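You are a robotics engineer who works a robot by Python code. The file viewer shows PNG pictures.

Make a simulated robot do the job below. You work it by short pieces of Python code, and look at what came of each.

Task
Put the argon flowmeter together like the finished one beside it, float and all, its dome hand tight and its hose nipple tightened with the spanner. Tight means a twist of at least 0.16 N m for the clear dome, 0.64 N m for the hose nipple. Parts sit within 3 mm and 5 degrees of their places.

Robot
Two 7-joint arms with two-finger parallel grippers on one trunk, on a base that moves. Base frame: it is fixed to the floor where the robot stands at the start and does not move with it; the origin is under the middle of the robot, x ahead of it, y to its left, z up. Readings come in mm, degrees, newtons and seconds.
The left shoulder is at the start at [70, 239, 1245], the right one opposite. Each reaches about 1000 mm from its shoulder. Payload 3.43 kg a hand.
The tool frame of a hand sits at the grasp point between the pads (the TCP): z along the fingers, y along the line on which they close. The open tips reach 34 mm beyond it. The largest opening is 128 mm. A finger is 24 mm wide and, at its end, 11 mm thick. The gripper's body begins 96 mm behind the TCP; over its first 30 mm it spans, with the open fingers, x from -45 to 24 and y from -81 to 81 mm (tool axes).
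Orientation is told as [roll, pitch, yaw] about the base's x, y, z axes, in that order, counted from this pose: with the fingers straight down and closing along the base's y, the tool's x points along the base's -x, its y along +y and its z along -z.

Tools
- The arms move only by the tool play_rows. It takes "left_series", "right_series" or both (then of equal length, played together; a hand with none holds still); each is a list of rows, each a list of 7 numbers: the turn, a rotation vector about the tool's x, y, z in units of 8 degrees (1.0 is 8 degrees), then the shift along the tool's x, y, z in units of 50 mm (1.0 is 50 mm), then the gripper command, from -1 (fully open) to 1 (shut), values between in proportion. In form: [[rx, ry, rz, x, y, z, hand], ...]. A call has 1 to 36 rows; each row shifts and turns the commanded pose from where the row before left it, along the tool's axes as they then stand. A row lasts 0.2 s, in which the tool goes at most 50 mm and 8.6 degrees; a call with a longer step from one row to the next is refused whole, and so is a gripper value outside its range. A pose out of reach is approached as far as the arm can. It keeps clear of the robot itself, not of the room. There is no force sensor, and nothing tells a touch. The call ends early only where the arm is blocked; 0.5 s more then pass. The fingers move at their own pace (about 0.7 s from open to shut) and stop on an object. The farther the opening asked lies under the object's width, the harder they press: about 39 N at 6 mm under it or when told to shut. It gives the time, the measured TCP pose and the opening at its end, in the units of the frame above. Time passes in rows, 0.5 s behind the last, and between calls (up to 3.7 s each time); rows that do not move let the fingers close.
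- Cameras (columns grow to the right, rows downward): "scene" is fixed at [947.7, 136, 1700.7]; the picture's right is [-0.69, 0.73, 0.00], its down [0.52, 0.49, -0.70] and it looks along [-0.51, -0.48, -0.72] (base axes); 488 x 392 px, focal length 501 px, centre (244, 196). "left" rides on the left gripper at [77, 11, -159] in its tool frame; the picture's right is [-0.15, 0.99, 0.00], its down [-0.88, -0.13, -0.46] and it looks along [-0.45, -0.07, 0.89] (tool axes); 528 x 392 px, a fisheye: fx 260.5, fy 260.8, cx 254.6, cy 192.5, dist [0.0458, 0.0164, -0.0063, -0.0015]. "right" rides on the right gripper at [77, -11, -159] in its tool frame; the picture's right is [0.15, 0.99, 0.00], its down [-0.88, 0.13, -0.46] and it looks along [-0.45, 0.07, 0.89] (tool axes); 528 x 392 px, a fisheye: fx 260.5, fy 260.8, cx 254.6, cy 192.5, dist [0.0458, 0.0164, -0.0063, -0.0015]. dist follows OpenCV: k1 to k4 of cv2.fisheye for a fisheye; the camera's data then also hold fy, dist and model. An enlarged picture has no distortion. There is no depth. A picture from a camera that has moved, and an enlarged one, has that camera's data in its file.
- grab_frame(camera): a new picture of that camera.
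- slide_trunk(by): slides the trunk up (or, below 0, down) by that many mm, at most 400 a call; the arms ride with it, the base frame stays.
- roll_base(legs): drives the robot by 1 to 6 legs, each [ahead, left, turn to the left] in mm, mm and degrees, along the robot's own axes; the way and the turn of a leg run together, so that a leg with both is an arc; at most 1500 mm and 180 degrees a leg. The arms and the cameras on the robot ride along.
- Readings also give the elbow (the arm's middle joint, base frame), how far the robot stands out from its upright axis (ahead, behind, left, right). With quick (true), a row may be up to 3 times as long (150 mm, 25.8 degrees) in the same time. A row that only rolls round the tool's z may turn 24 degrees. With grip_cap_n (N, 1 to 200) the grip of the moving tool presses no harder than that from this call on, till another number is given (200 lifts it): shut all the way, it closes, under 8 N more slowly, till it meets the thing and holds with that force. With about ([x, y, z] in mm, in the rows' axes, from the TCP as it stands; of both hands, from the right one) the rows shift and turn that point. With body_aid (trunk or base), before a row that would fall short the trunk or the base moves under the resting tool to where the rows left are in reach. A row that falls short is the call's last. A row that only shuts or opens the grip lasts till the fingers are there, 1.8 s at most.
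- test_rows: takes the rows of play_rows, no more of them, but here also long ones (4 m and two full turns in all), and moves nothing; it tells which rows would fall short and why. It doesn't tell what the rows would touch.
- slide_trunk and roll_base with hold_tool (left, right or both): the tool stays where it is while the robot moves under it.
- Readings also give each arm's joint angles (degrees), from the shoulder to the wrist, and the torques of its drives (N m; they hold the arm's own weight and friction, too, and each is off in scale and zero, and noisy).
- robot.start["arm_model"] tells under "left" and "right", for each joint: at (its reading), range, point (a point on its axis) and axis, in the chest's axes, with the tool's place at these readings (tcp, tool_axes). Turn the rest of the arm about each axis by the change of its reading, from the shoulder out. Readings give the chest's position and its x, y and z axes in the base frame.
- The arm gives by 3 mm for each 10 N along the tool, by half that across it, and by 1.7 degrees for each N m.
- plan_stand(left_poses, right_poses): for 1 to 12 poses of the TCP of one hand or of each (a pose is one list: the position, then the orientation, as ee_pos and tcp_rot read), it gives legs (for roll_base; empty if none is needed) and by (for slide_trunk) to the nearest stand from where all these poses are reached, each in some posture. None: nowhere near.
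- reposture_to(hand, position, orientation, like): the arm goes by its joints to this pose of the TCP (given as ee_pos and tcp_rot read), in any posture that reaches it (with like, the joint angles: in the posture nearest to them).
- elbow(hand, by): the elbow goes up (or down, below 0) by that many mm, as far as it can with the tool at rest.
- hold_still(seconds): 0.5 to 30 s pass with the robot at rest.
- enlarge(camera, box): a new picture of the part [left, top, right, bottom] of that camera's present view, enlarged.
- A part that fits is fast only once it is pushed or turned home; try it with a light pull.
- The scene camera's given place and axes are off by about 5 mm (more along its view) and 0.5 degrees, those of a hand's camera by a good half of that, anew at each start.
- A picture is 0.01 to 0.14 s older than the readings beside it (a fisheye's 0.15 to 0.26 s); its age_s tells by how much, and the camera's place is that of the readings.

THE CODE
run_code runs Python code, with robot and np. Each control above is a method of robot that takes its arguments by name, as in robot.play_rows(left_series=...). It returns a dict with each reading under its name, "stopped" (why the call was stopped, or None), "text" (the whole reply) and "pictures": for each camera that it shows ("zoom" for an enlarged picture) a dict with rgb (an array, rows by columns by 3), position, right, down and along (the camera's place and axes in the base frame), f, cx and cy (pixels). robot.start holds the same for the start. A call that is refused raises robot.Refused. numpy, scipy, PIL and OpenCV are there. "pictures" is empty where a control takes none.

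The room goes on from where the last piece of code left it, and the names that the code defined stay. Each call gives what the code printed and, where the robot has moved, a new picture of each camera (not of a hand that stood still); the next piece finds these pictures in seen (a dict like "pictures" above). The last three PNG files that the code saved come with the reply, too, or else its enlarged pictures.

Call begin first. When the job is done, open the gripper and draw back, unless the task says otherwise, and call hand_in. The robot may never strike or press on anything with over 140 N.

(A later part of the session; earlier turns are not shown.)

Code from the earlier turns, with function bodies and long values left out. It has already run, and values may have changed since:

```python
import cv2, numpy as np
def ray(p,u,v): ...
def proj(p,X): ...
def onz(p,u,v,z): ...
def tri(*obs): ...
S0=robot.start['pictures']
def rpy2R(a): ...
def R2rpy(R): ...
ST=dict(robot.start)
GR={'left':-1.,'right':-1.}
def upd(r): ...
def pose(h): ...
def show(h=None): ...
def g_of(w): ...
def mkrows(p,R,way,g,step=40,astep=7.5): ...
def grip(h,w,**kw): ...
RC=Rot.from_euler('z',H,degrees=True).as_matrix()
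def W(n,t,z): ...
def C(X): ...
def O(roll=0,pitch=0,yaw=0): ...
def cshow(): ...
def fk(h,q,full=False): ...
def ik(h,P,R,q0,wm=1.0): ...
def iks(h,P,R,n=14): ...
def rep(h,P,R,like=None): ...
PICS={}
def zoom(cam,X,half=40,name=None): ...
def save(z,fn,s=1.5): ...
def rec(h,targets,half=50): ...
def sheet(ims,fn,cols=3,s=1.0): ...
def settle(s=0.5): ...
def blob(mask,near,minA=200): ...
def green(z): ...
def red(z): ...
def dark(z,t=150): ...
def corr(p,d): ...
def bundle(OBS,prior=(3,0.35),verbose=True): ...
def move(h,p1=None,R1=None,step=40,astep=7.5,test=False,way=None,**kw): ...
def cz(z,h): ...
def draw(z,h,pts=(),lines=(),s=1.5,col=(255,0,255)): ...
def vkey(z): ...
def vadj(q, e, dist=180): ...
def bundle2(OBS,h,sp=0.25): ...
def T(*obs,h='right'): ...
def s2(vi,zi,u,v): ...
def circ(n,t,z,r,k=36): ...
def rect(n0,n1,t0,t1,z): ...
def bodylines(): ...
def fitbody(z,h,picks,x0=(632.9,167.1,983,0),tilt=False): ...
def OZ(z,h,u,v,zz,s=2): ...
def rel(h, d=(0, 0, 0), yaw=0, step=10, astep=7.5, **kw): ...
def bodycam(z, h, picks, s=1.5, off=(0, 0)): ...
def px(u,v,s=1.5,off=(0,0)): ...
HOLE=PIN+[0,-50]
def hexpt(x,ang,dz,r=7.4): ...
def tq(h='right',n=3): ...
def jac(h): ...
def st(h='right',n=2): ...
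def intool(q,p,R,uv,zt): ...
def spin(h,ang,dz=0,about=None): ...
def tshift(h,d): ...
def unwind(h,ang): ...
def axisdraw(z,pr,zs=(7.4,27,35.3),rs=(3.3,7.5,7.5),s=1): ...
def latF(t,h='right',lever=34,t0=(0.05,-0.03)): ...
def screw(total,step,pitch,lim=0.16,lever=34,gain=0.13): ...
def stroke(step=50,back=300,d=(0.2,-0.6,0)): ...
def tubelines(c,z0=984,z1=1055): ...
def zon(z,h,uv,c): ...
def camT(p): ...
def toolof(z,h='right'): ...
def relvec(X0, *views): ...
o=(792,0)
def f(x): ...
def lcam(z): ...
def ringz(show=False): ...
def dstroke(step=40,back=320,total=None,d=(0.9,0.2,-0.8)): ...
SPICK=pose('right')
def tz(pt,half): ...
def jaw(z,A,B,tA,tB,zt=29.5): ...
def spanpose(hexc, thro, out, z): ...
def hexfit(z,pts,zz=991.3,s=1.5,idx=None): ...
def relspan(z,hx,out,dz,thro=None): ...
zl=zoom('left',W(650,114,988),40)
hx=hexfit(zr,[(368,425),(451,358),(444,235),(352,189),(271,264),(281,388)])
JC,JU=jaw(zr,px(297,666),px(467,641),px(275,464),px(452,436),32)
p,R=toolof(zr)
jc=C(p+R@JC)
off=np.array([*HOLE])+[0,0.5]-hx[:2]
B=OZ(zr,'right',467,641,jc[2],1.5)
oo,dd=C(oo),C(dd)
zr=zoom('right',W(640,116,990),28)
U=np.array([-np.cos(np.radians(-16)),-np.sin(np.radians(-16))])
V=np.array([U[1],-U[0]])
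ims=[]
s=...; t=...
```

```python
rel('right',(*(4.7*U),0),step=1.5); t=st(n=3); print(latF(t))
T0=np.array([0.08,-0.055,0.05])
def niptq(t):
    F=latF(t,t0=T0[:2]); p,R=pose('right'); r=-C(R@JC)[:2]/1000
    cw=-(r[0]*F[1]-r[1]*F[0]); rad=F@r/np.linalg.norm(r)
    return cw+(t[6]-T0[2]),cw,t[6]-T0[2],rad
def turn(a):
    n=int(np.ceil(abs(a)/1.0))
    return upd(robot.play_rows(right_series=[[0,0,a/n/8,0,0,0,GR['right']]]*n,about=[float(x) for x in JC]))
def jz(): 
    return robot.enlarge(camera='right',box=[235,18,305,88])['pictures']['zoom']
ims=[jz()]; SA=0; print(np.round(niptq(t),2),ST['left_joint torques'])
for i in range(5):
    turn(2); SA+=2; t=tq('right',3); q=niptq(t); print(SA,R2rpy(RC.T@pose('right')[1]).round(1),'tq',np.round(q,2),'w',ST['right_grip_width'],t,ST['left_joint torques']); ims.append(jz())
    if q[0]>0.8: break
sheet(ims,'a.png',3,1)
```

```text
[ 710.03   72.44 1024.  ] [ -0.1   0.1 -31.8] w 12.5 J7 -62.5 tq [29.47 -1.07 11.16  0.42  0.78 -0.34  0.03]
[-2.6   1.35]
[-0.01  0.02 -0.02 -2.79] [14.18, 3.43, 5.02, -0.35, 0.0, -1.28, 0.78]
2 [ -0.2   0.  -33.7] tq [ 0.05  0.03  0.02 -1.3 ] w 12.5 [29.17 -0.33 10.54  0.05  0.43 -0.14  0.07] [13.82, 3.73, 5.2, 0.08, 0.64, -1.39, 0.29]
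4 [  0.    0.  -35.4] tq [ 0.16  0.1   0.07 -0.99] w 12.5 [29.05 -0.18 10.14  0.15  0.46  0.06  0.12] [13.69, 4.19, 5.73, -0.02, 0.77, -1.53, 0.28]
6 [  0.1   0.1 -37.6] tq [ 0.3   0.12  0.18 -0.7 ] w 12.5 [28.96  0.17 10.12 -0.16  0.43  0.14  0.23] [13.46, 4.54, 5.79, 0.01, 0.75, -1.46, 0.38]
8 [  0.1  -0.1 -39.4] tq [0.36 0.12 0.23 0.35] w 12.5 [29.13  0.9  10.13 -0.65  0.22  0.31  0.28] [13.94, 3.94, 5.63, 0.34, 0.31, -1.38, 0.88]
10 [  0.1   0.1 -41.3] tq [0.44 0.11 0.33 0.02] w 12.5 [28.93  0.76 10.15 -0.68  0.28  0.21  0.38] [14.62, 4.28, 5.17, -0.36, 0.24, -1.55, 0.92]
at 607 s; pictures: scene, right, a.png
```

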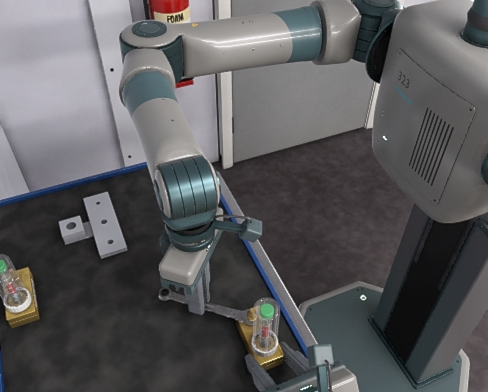

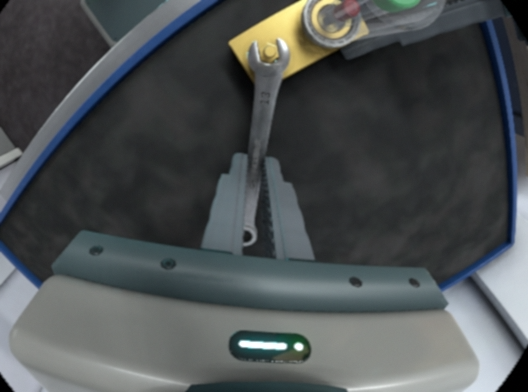

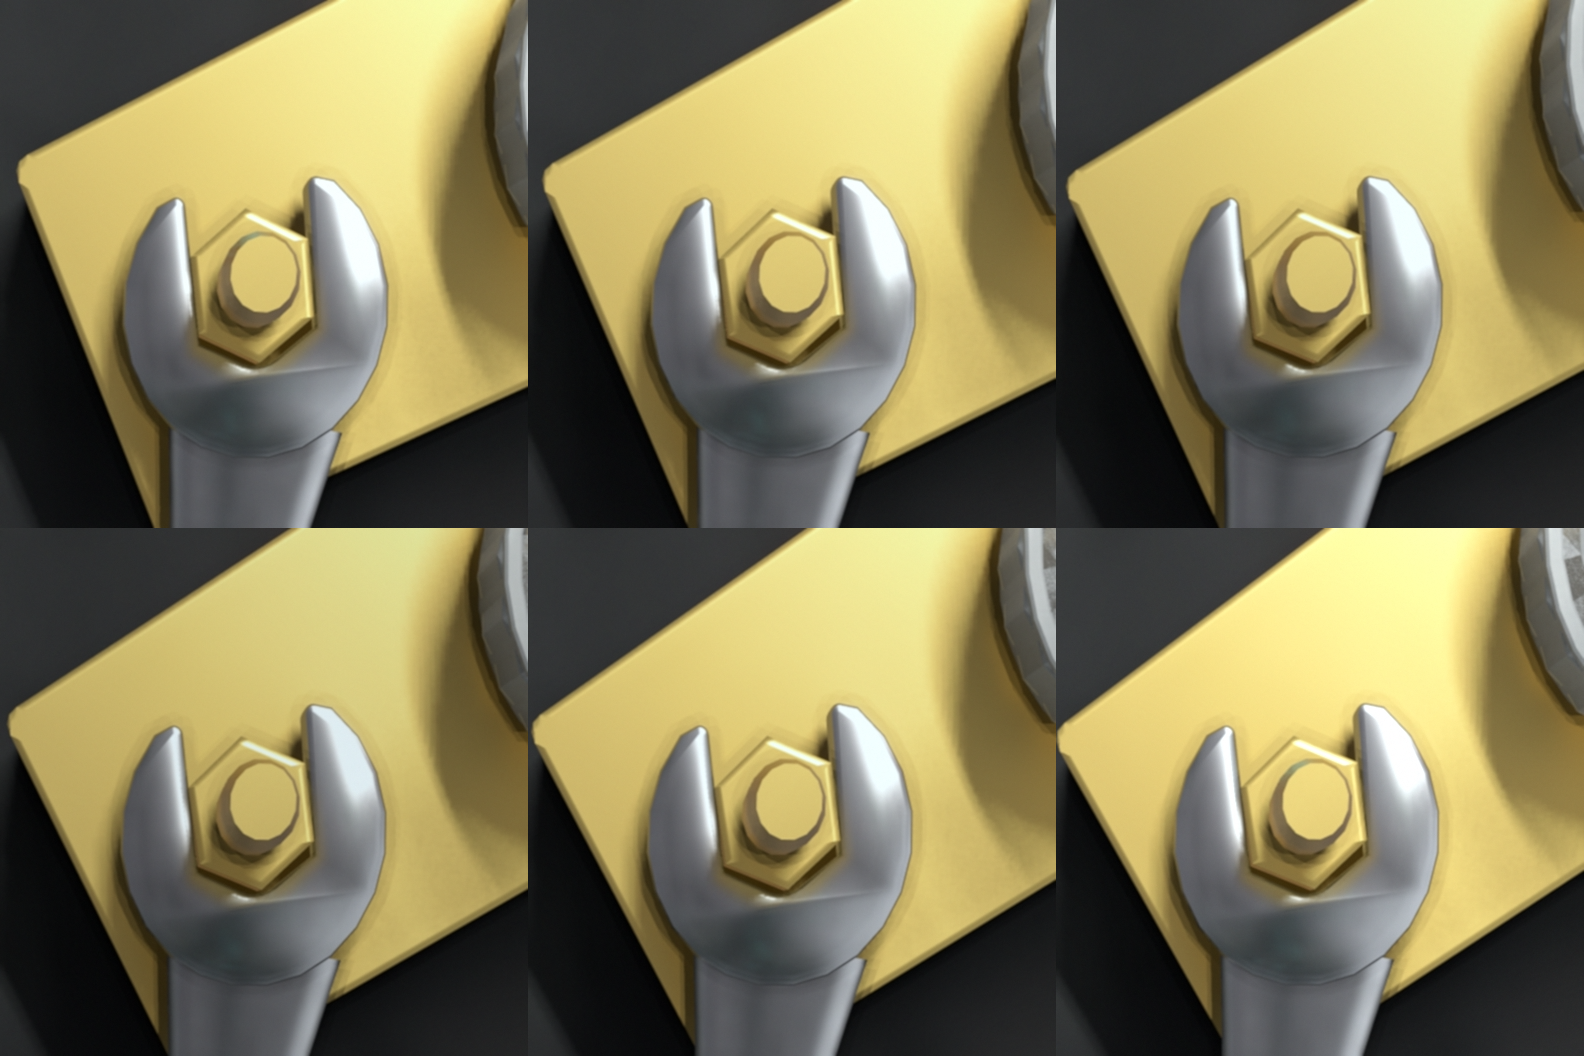

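```python
def turn(a,side=0):
    n=int(np.ceil(abs(a)/1.0))
    return upd(robot.play_rows(right_series=[[0,0,a/n/8,0,-side/n/50,0,GR['right']]]*n,about=[float(x) for x in JC]))
ims=[]
for i in range(6):
    turn(2,0.2); SA+=2; t=tq('right',3); q=niptq(t); print(SA,R2rpy(RC.T@pose('right')[1]).round(1),'tq',np.round(q,2),'w',ST['right_grip_width'],t,ST['left_joint torques']); ims.append(jz())
    if q[0]>0.88: break
sheet(ims,'a.png',3,1)
```

```text
12 [  0.1   0.3 -43.2] tq [0.52 0.18 0.34 0.25] w 12.5 [28.93  1.2  10.18 -0.5   0.38  0.42  0.39] [14.13, 4.93, 5.31, -0.19, 0.25, -1.44, 0.95]
14 [  0.1   0.3 -45.3] tq [0.58 0.25 0.33 0.39] w 12.5 [28.5   1.49  9.6  -0.02  0.51  0.59  0.38] [12.81, 5.05, 5.78, -0.75, 0.64, -1.4, 0.78]
16 [  0.1   0.4 -46.7] tq [0.64 0.21 0.43 0.57] w 12.5 [28.63  1.32  9.72 -0.51  0.4   0.51  0.48] [13.82, 5.23, 5.75, -0.6, 0.63, -1.51, 0.8]
18 [  0.1   0.1 -49. ] tq [0.74 0.24 0.49 1.  ] w 12.5 [29.59  1.74 10.25 -0.68  0.43  0.66  0.54] [14.1, 5.36, 4.91, -0.63, 0.28, -1.57, 1.17]
20 [  0.3   0.1 -50.4] tq [0.77 0.29 0.48 0.11] w 12.6 [27.99  0.97  9.8  -0.55  0.73  0.56  0.53] [13.42, 5.7, 5.42, -0.62, 0.66, -1.5, 0.79]
22 [  0.    0.3 -52.5] tq [0.9  0.29 0.62 0.62] w 12.6 [28.49  1.98  9.94 -0.58  0.65  0.64  0.67] [13.8, 5.57, 5.76, -0.83, 0.57, -1.63, 1.04]
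at 621 s; pictures: scene, right, a.png
```

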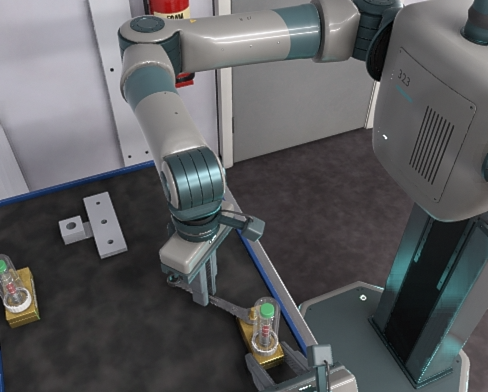

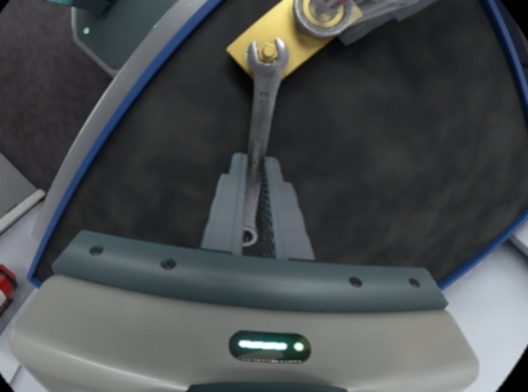

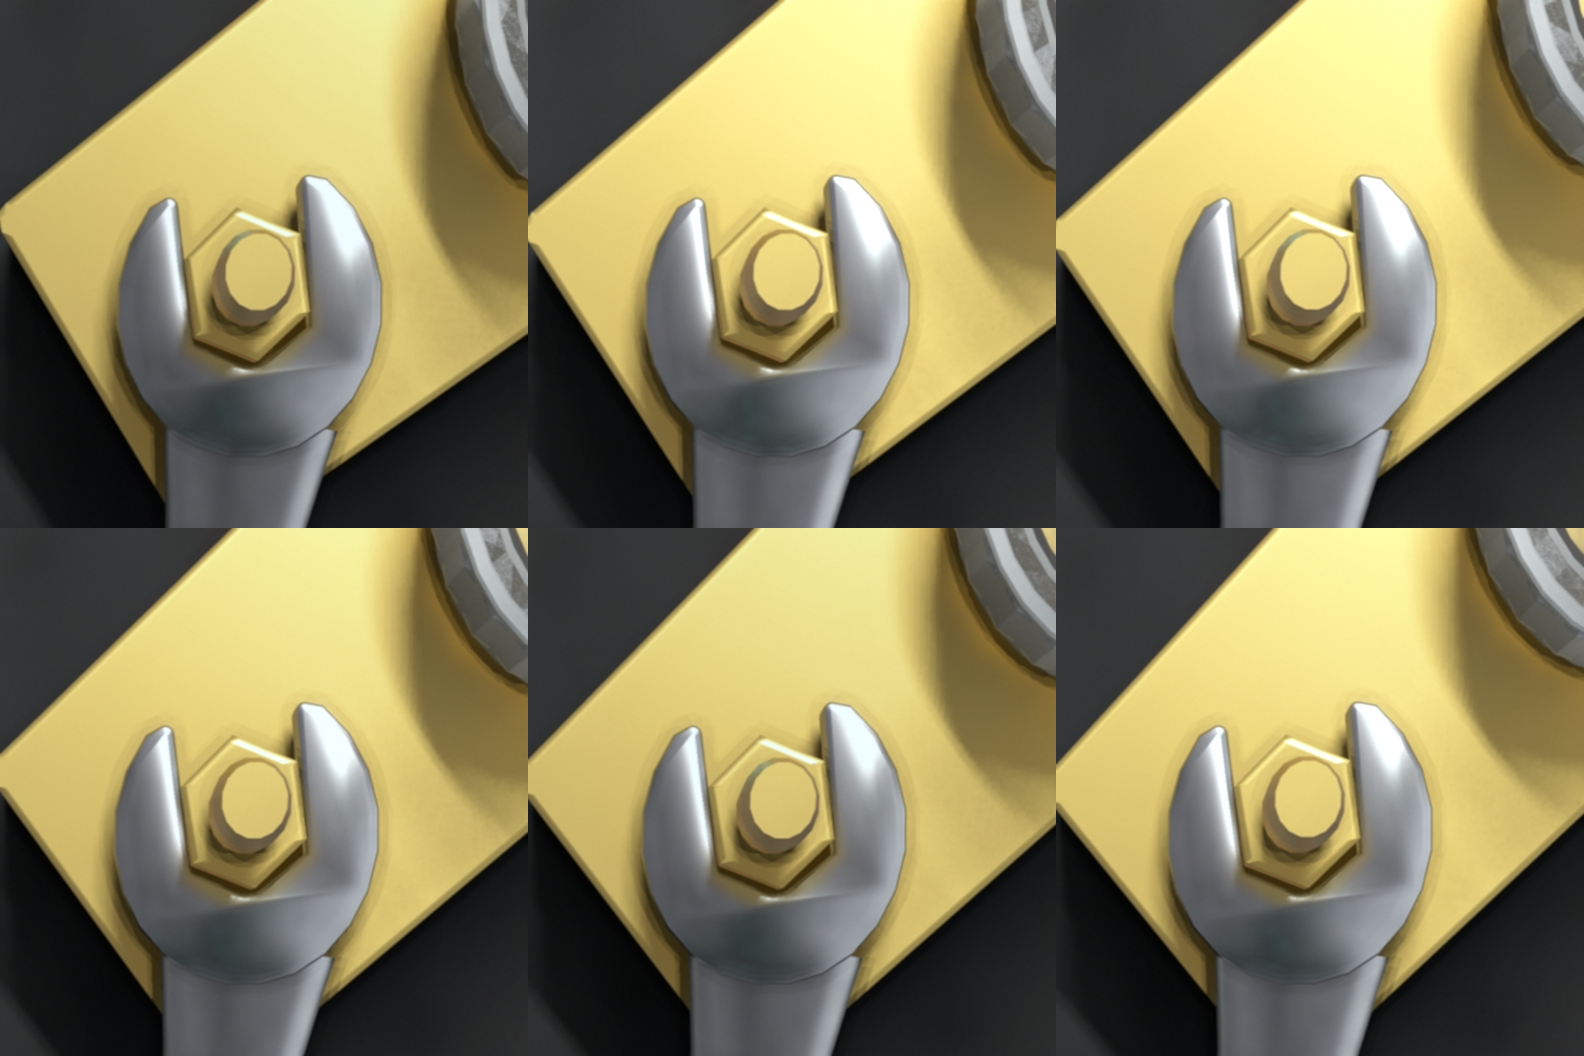

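```python
turn(2,0.2); SA+=2; t=tq('right',4); q=niptq(t); print(SA,R2rpy(RC.T@pose('right')[1]).round(1),'tq',np.round(q,2),t)
ims=[jz()]
for i in range(5):
    turn(-1.5,-0.45 if i<3 else 0); t=tq('right',2); q=niptq(t); print(R2rpy(RC.T@pose('right')[1]).round(1),'tq',np.round(q,2),t); ims.append(jz())
    if q[0]<0.1: break
sheet(ims,'a.png',3,1)
```

```text
24 [  0.2   0.1 -54.6] tq [ 0.97  0.29  0.68 -0.07] [28.73  1.49 10.22 -0.39  0.8   0.46  0.73]
[  0.2   0.  -53.6] tq [0.57 0.17 0.4  0.38] [28.59  1.22 10.02 -0.43  0.43  0.35  0.45]
[  0.1   0.  -52.6] tq [ 0.29  0.06  0.23 -1.18] [28.8  -0.67 10.54 -0.14  0.43 -0.18  0.28]
[  0.1  -0.1 -51.6] tq [ 0.08  0.02  0.06 -2.19] [28.64 -1.31 10.81  0.12  0.52 -0.45  0.11]
at 629 s; pictures: scene, a.png
```

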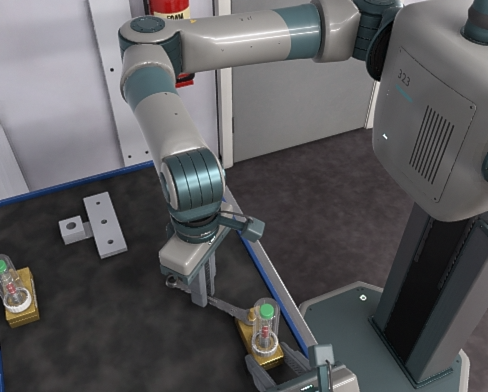

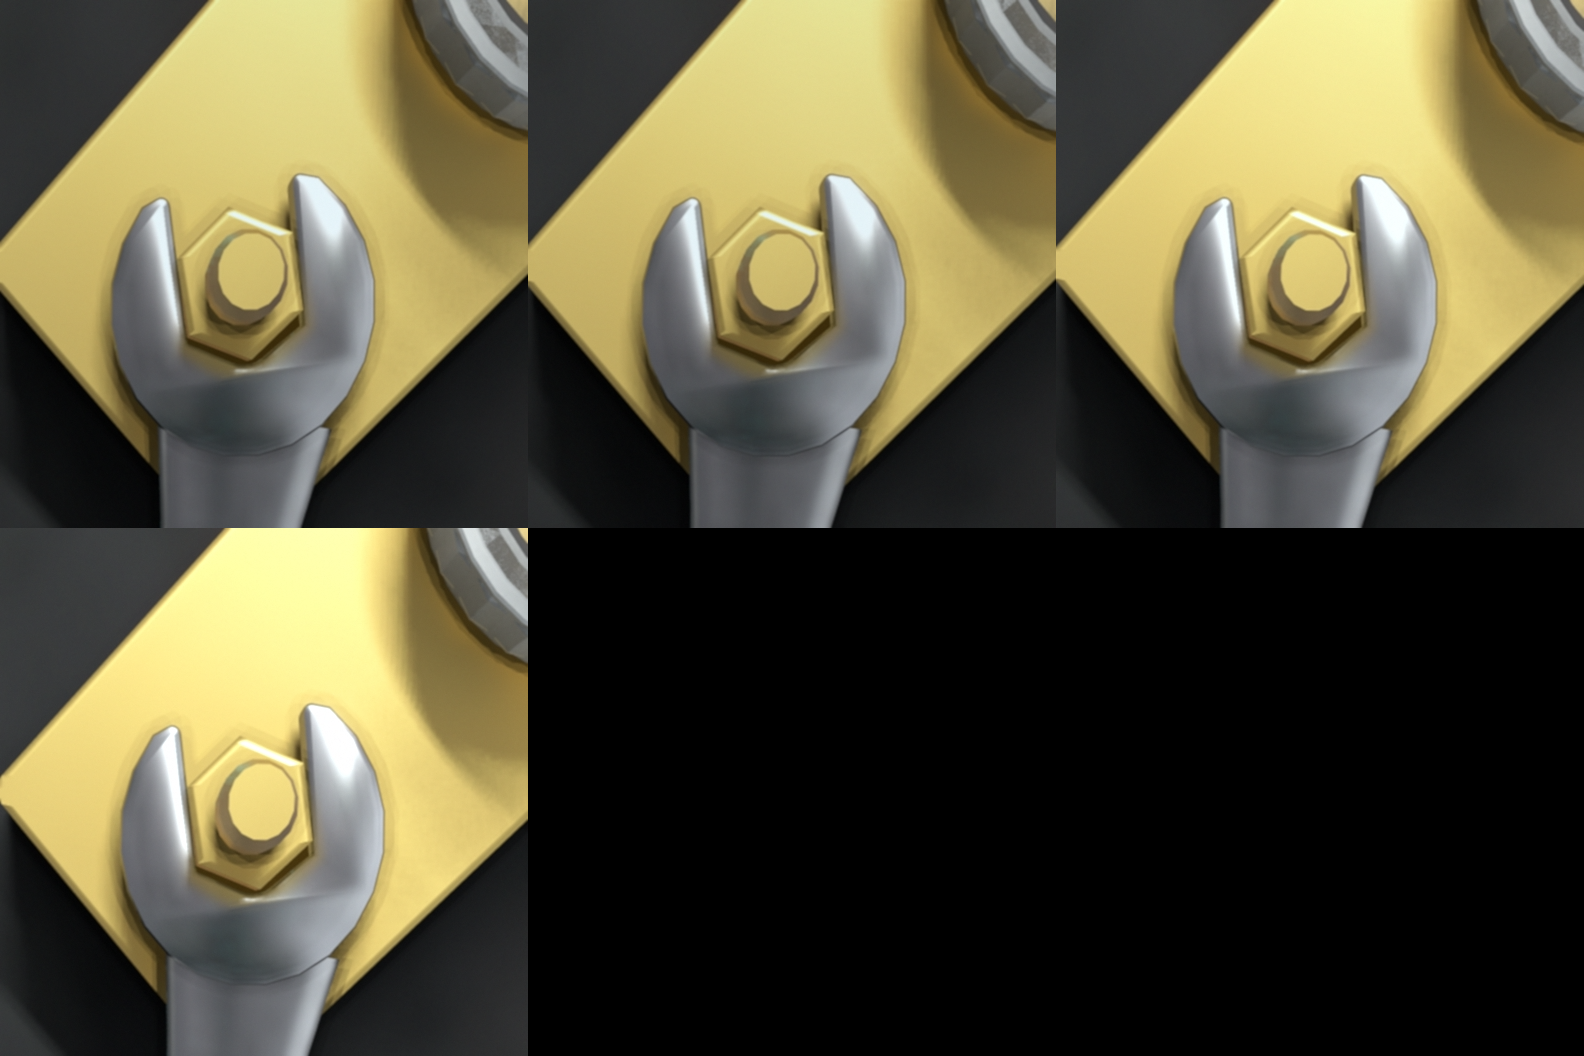

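```python
turn(-1.0); t=tq('right',2); print(np.round(niptq(t),2))
for s in (4,6,14):
    n=int(np.ceil(s/2)); upd(robot.play_rows(right_series=[[0,0,0,*(-JU*s/n/50).tolist(),GR['right']]]*n)); t=tq('right',1); print(np.round(niptq(t),2))
zr=zoom('right',W(640,116,990),40); 
save(zr,'a.png',1.5)
```

```text
[ 0.01  0.03 -0.02 -1.66]
[0.06 0.03 0.03 1.89]
[ 0.02  0.07 -0.05  1.55]
[ 0.03 -0.    0.03  0.04]
at 635 s; pictures: scene, right, a.png
```

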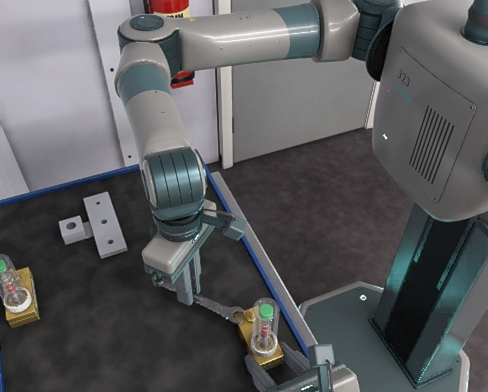

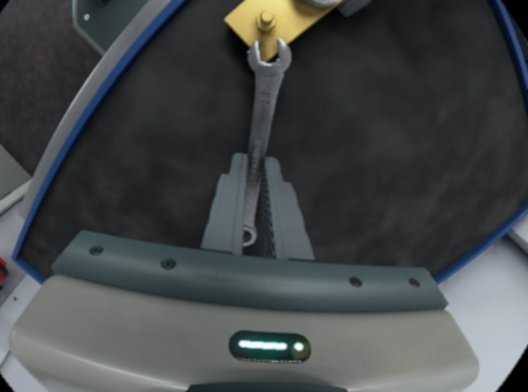

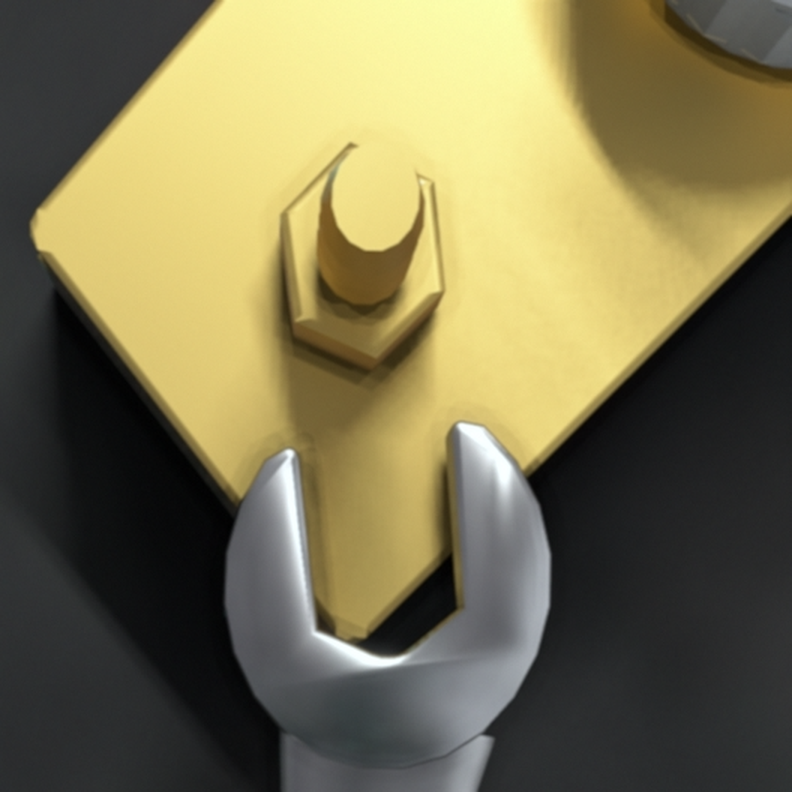

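```python
hx2=hexfit(zr,[(373,357),(444,292),(434,181),(352,144),(282,214),(293,322)])
p,R=pose('right')
move('right',way=[(p+W(15,-10,25),R),(W(790,130,1055),O(0,0,5)),(SPICK[0]+[0,0,40],SPICK[1]),(SPICK[0]+[0,0,8],SPICK[1])],step=20); tb=st(n=3)
rel('right',(0,0,SPICK[0][2]+2.0-pose('right')[0][2]),step=2); st()
for i in range(6):
    rel('right',(0,0,-1.0)); t=st()
    if t[0]<tb[0]-1.4: print('touch'); break
```

```text
hex [634.7  117.96 -33.36   7.46] res 0.14872500641270392
[ 807.52  170.2  1003.3 ] [ 0.2  0.  22.6] w 12.5 J7 -136.9 tq [31.81 -0.25  8.13 -0.18  0.09 -0.01  0.08]
[808.12 170.57 995.9 ] [ 0.2  0.  22.6] w 12.5 J7 -137.1 tq [31.65 -0.17  8.04  0.04  0.04 -0.06  0.07]
[808.02 170.31 995.9 ] [ 0.2  0.  22.6] w 12.5 J7 -136.9 tq [31.28 -0.06  8.11 -0.04  0.01 -0.06  0.06]
[808.08 169.9  995.3 ] [ 0.2  0.1 22.6] w 12.5 J7 -137.1 tq [31.62 -0.16  8.13 -0.12  0.05 -0.03  0.07]
[808.04 169.99 995.4 ] [ 0.2  0.1 22.6] w 12.5 J7 -137.1 tq [31.57 -0.11  8.26 -0.05  0.06 -0.09  0.1 ]
[807.98 170.4  995.1 ] [ 0.2  0.3 22.4] w 12.5 J7 -137.3 tq [29.71 -1.02  7.54  0.08  0.21 -0.21  0.08]
touch
at 648 s; pictures: scene, right
```

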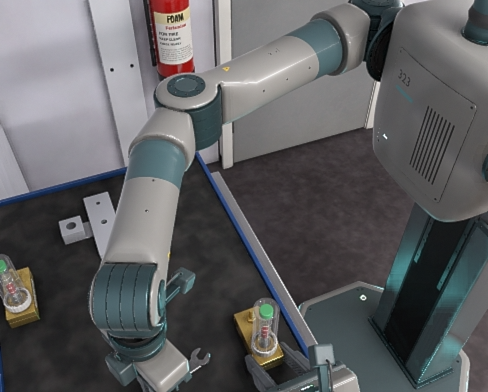

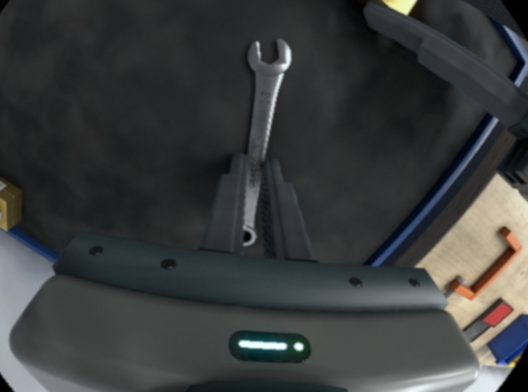

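```python
rel('right',(0,0,0.8)); grip('right',32); rel('right',(0,0,40),step=8); rel('right',(0,0,130),step=30)
grip('left',60); settle()
p,R=pose('left'); move('left',p-20*R[:,2],R,step=5); move('left',p-70*R[:,2]+[0,0,20],R,step=15); settle(); cshow()
zl=zoom('left',W(633,160,1030),75); save(zl,'a.png',2)
```

```text
right width 32.5
left width 60.0
left [ 630.85  258.94 1054.9 ] [ 0.  51.8 90.4] w 60.0 q [79.6, 75.5, -84.5, 118.3, -50.6, 55.4, -62.2] el [ 355.48  645.25 1224.6 ]
right [ 809.24  171.27 1163.9 ] [ 0.6 -0.1 22.5] w 32.5 q [102.4, -13.2, -83.6, 47.4, -83.2, 100.1, -140.6] el [ 621.33 -111.62 1338.2 ]
at 656 s; pictures: scene, right, left, a.png
```

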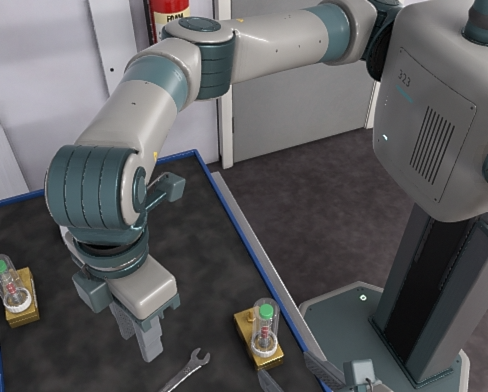

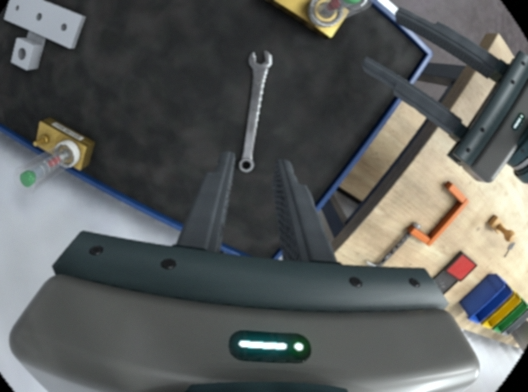

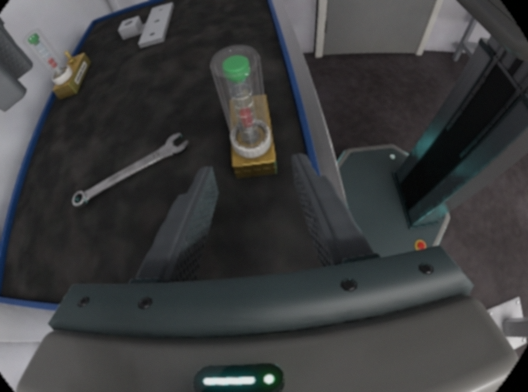

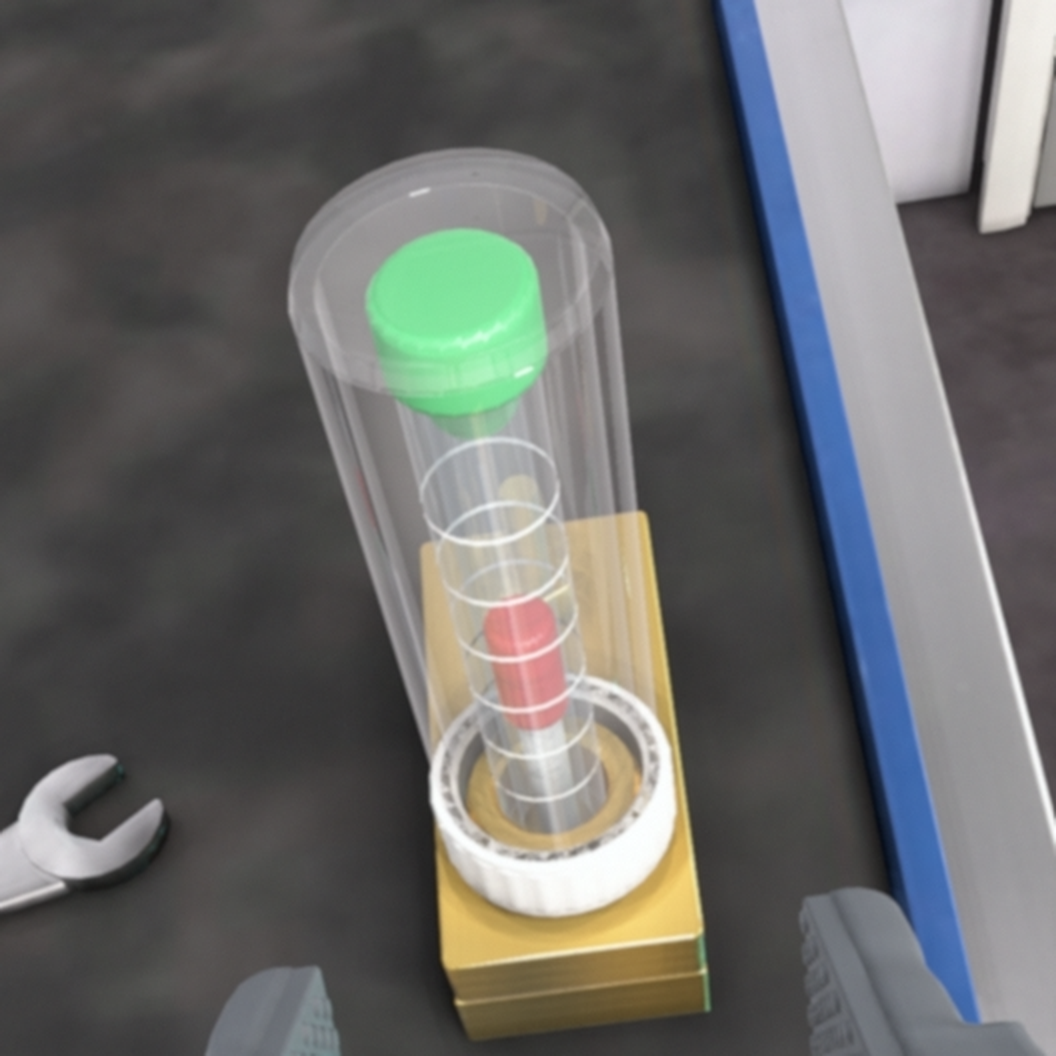

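```python
GR['left']=-1; GR['right']=-1
move('left',way=[(W(620,310,1130),O(0,35,90)),(W(600,380,1220),O(0,0,60))],step=30)
way=[(W(760,100,1230),O(0,0,0)),(W(600,110,1230),O(0,-20,0)),(W(559,122,1200),O(0,-40,0))]
move('right',way=way,test=True)
```

```text
every row is in reach
at 659 s; pictures: scene, left
```

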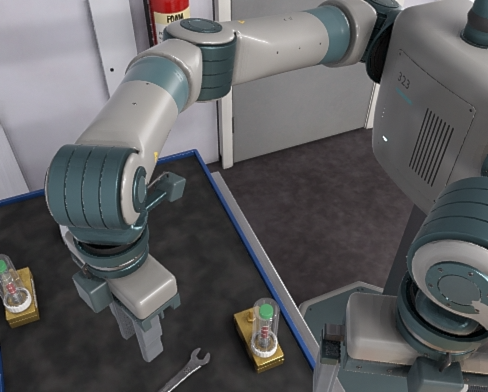

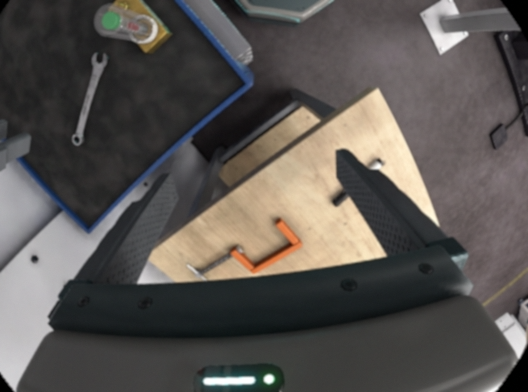

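```python
move('right',way=way,step=30); move('right',W(559,122,1150),O(0,-40,0),step=20); settle(); cshow()
z=zoom('right',W(641,140,1020),70); PICS['ours']=z
sheet([PICS['fin1']['rgb'][::-1,::-1],z['rgb'][::-1,::-1]],'a.png',2,1.5)
```

```text
left [ 599.47  380.04 1221.  ] [ 0.  -0.3 59.9] w 128.1 q [113.2, 66.6, -81.5, 118.5, -66.9, 111.1, -63.2] el [ 400.39  619.02 1323.7 ]
right [ 559.41  122.87 1149.3 ] [  0.  -40.2  -0. ] w 128.1 q [121.4, -9.1, -93.6, 126.2, -98.5, 93.4, -44.6] el [ 577.98 -135.07 1458.  ]
at 663 s; pictures: scene, right, a.png
```

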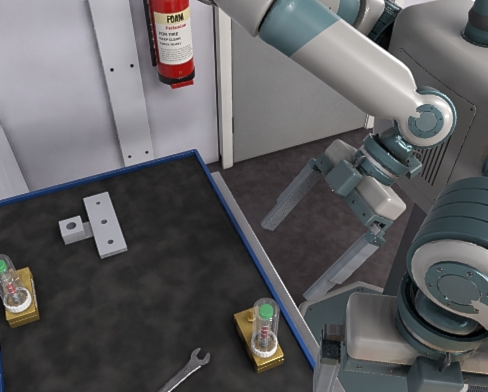

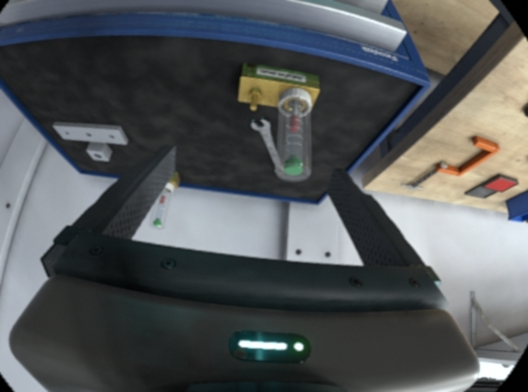

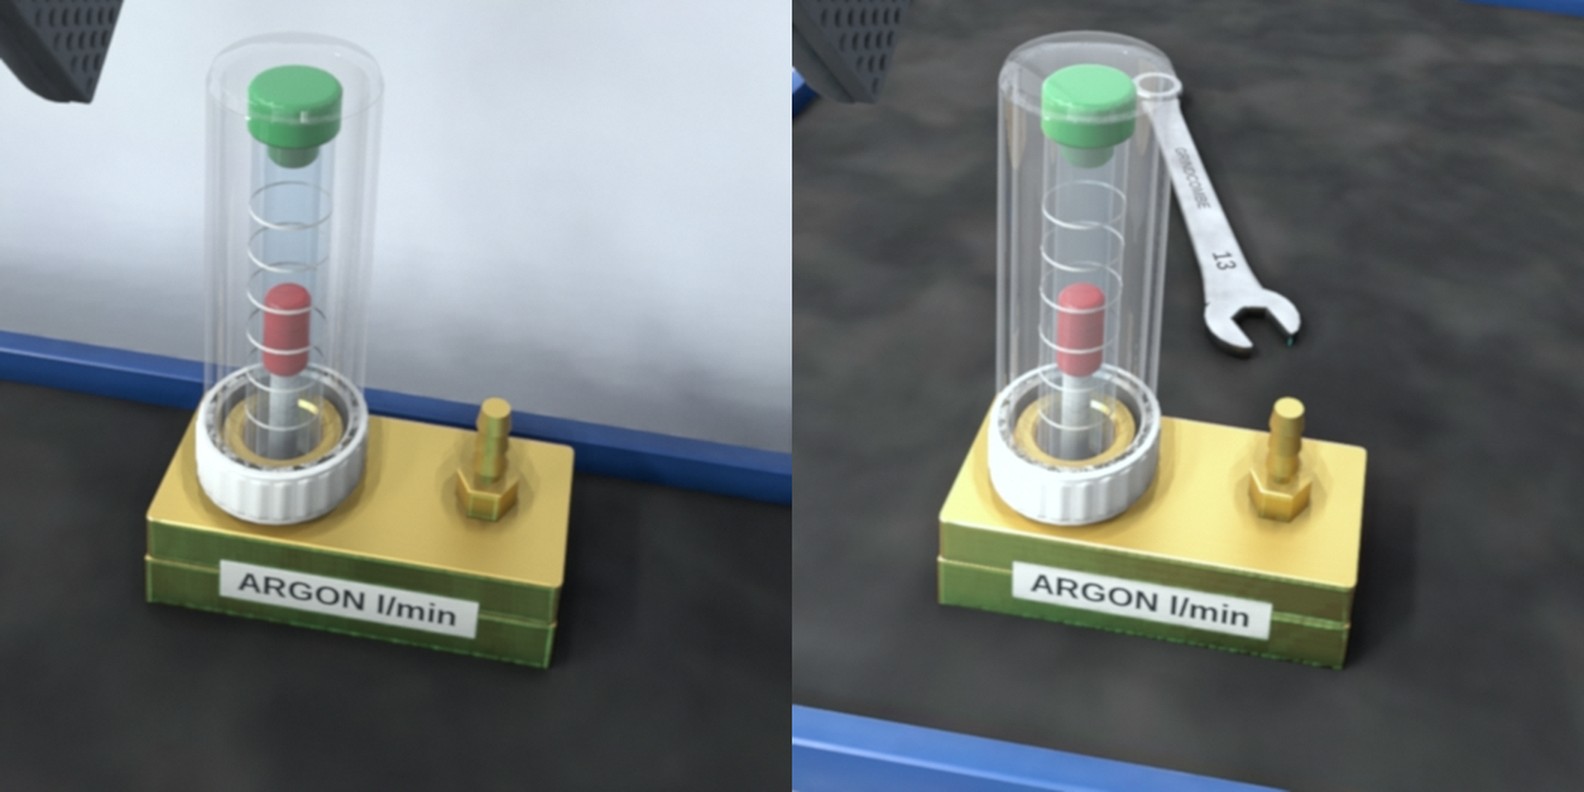

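```python
move('right',way=[(W(559,110,1240),O(0,-25,0)),(W(600,-200,1270),O(0,0,0))],step=30); settle(1.0); cshow()
f=robot.grab_frame(camera='scene')['pictures']['scene']
sheet([S0['scene'],f],'a.png',2,1.6)
```

```text
left [ 600.14  380.   1220.6 ] [ 0.  -0.3 59.9] w 128.1 q [113.2, 66.7, -81.5, 118.4, -66.9, 111.2, -63.4] el [ 401.1   617.37 1322.9 ]
right [ 599.01 -200.28 1269.7 ] [-0.1  0.   0.2] w 128.1 q [120.1, 43.9, -83.0, 117.6, -57.5, 103.4, -101.3] el [ 504.78 -513.57 1412.4 ]
at 668 s; pictures: scene, right, a.png
```

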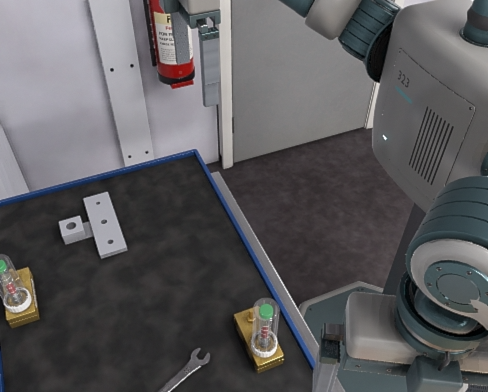

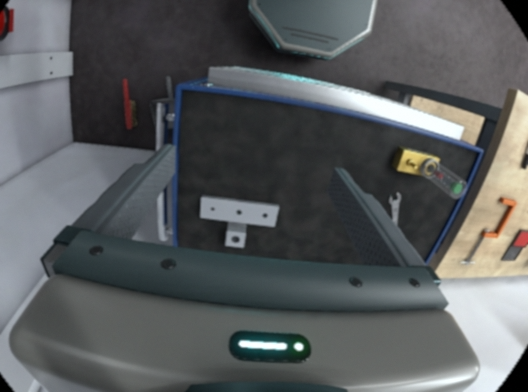

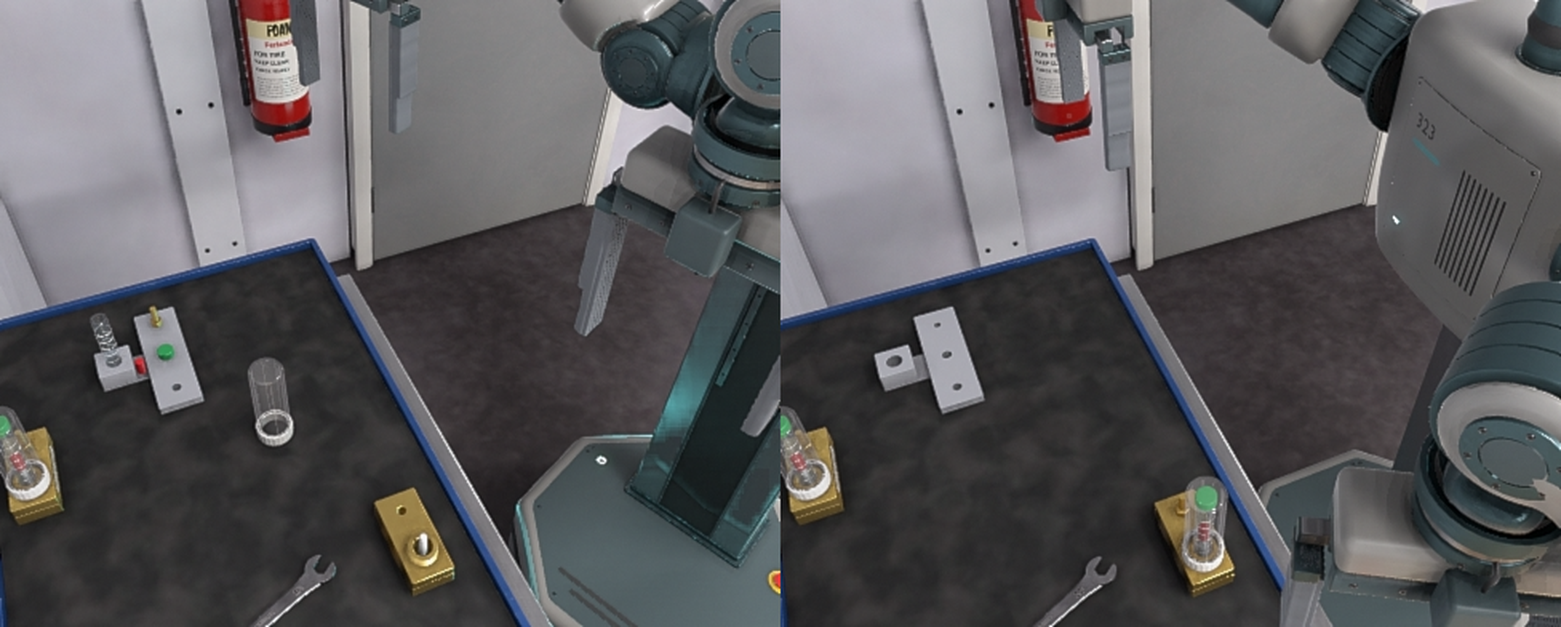

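Request:
hand_in()

```text
Handed in.
```

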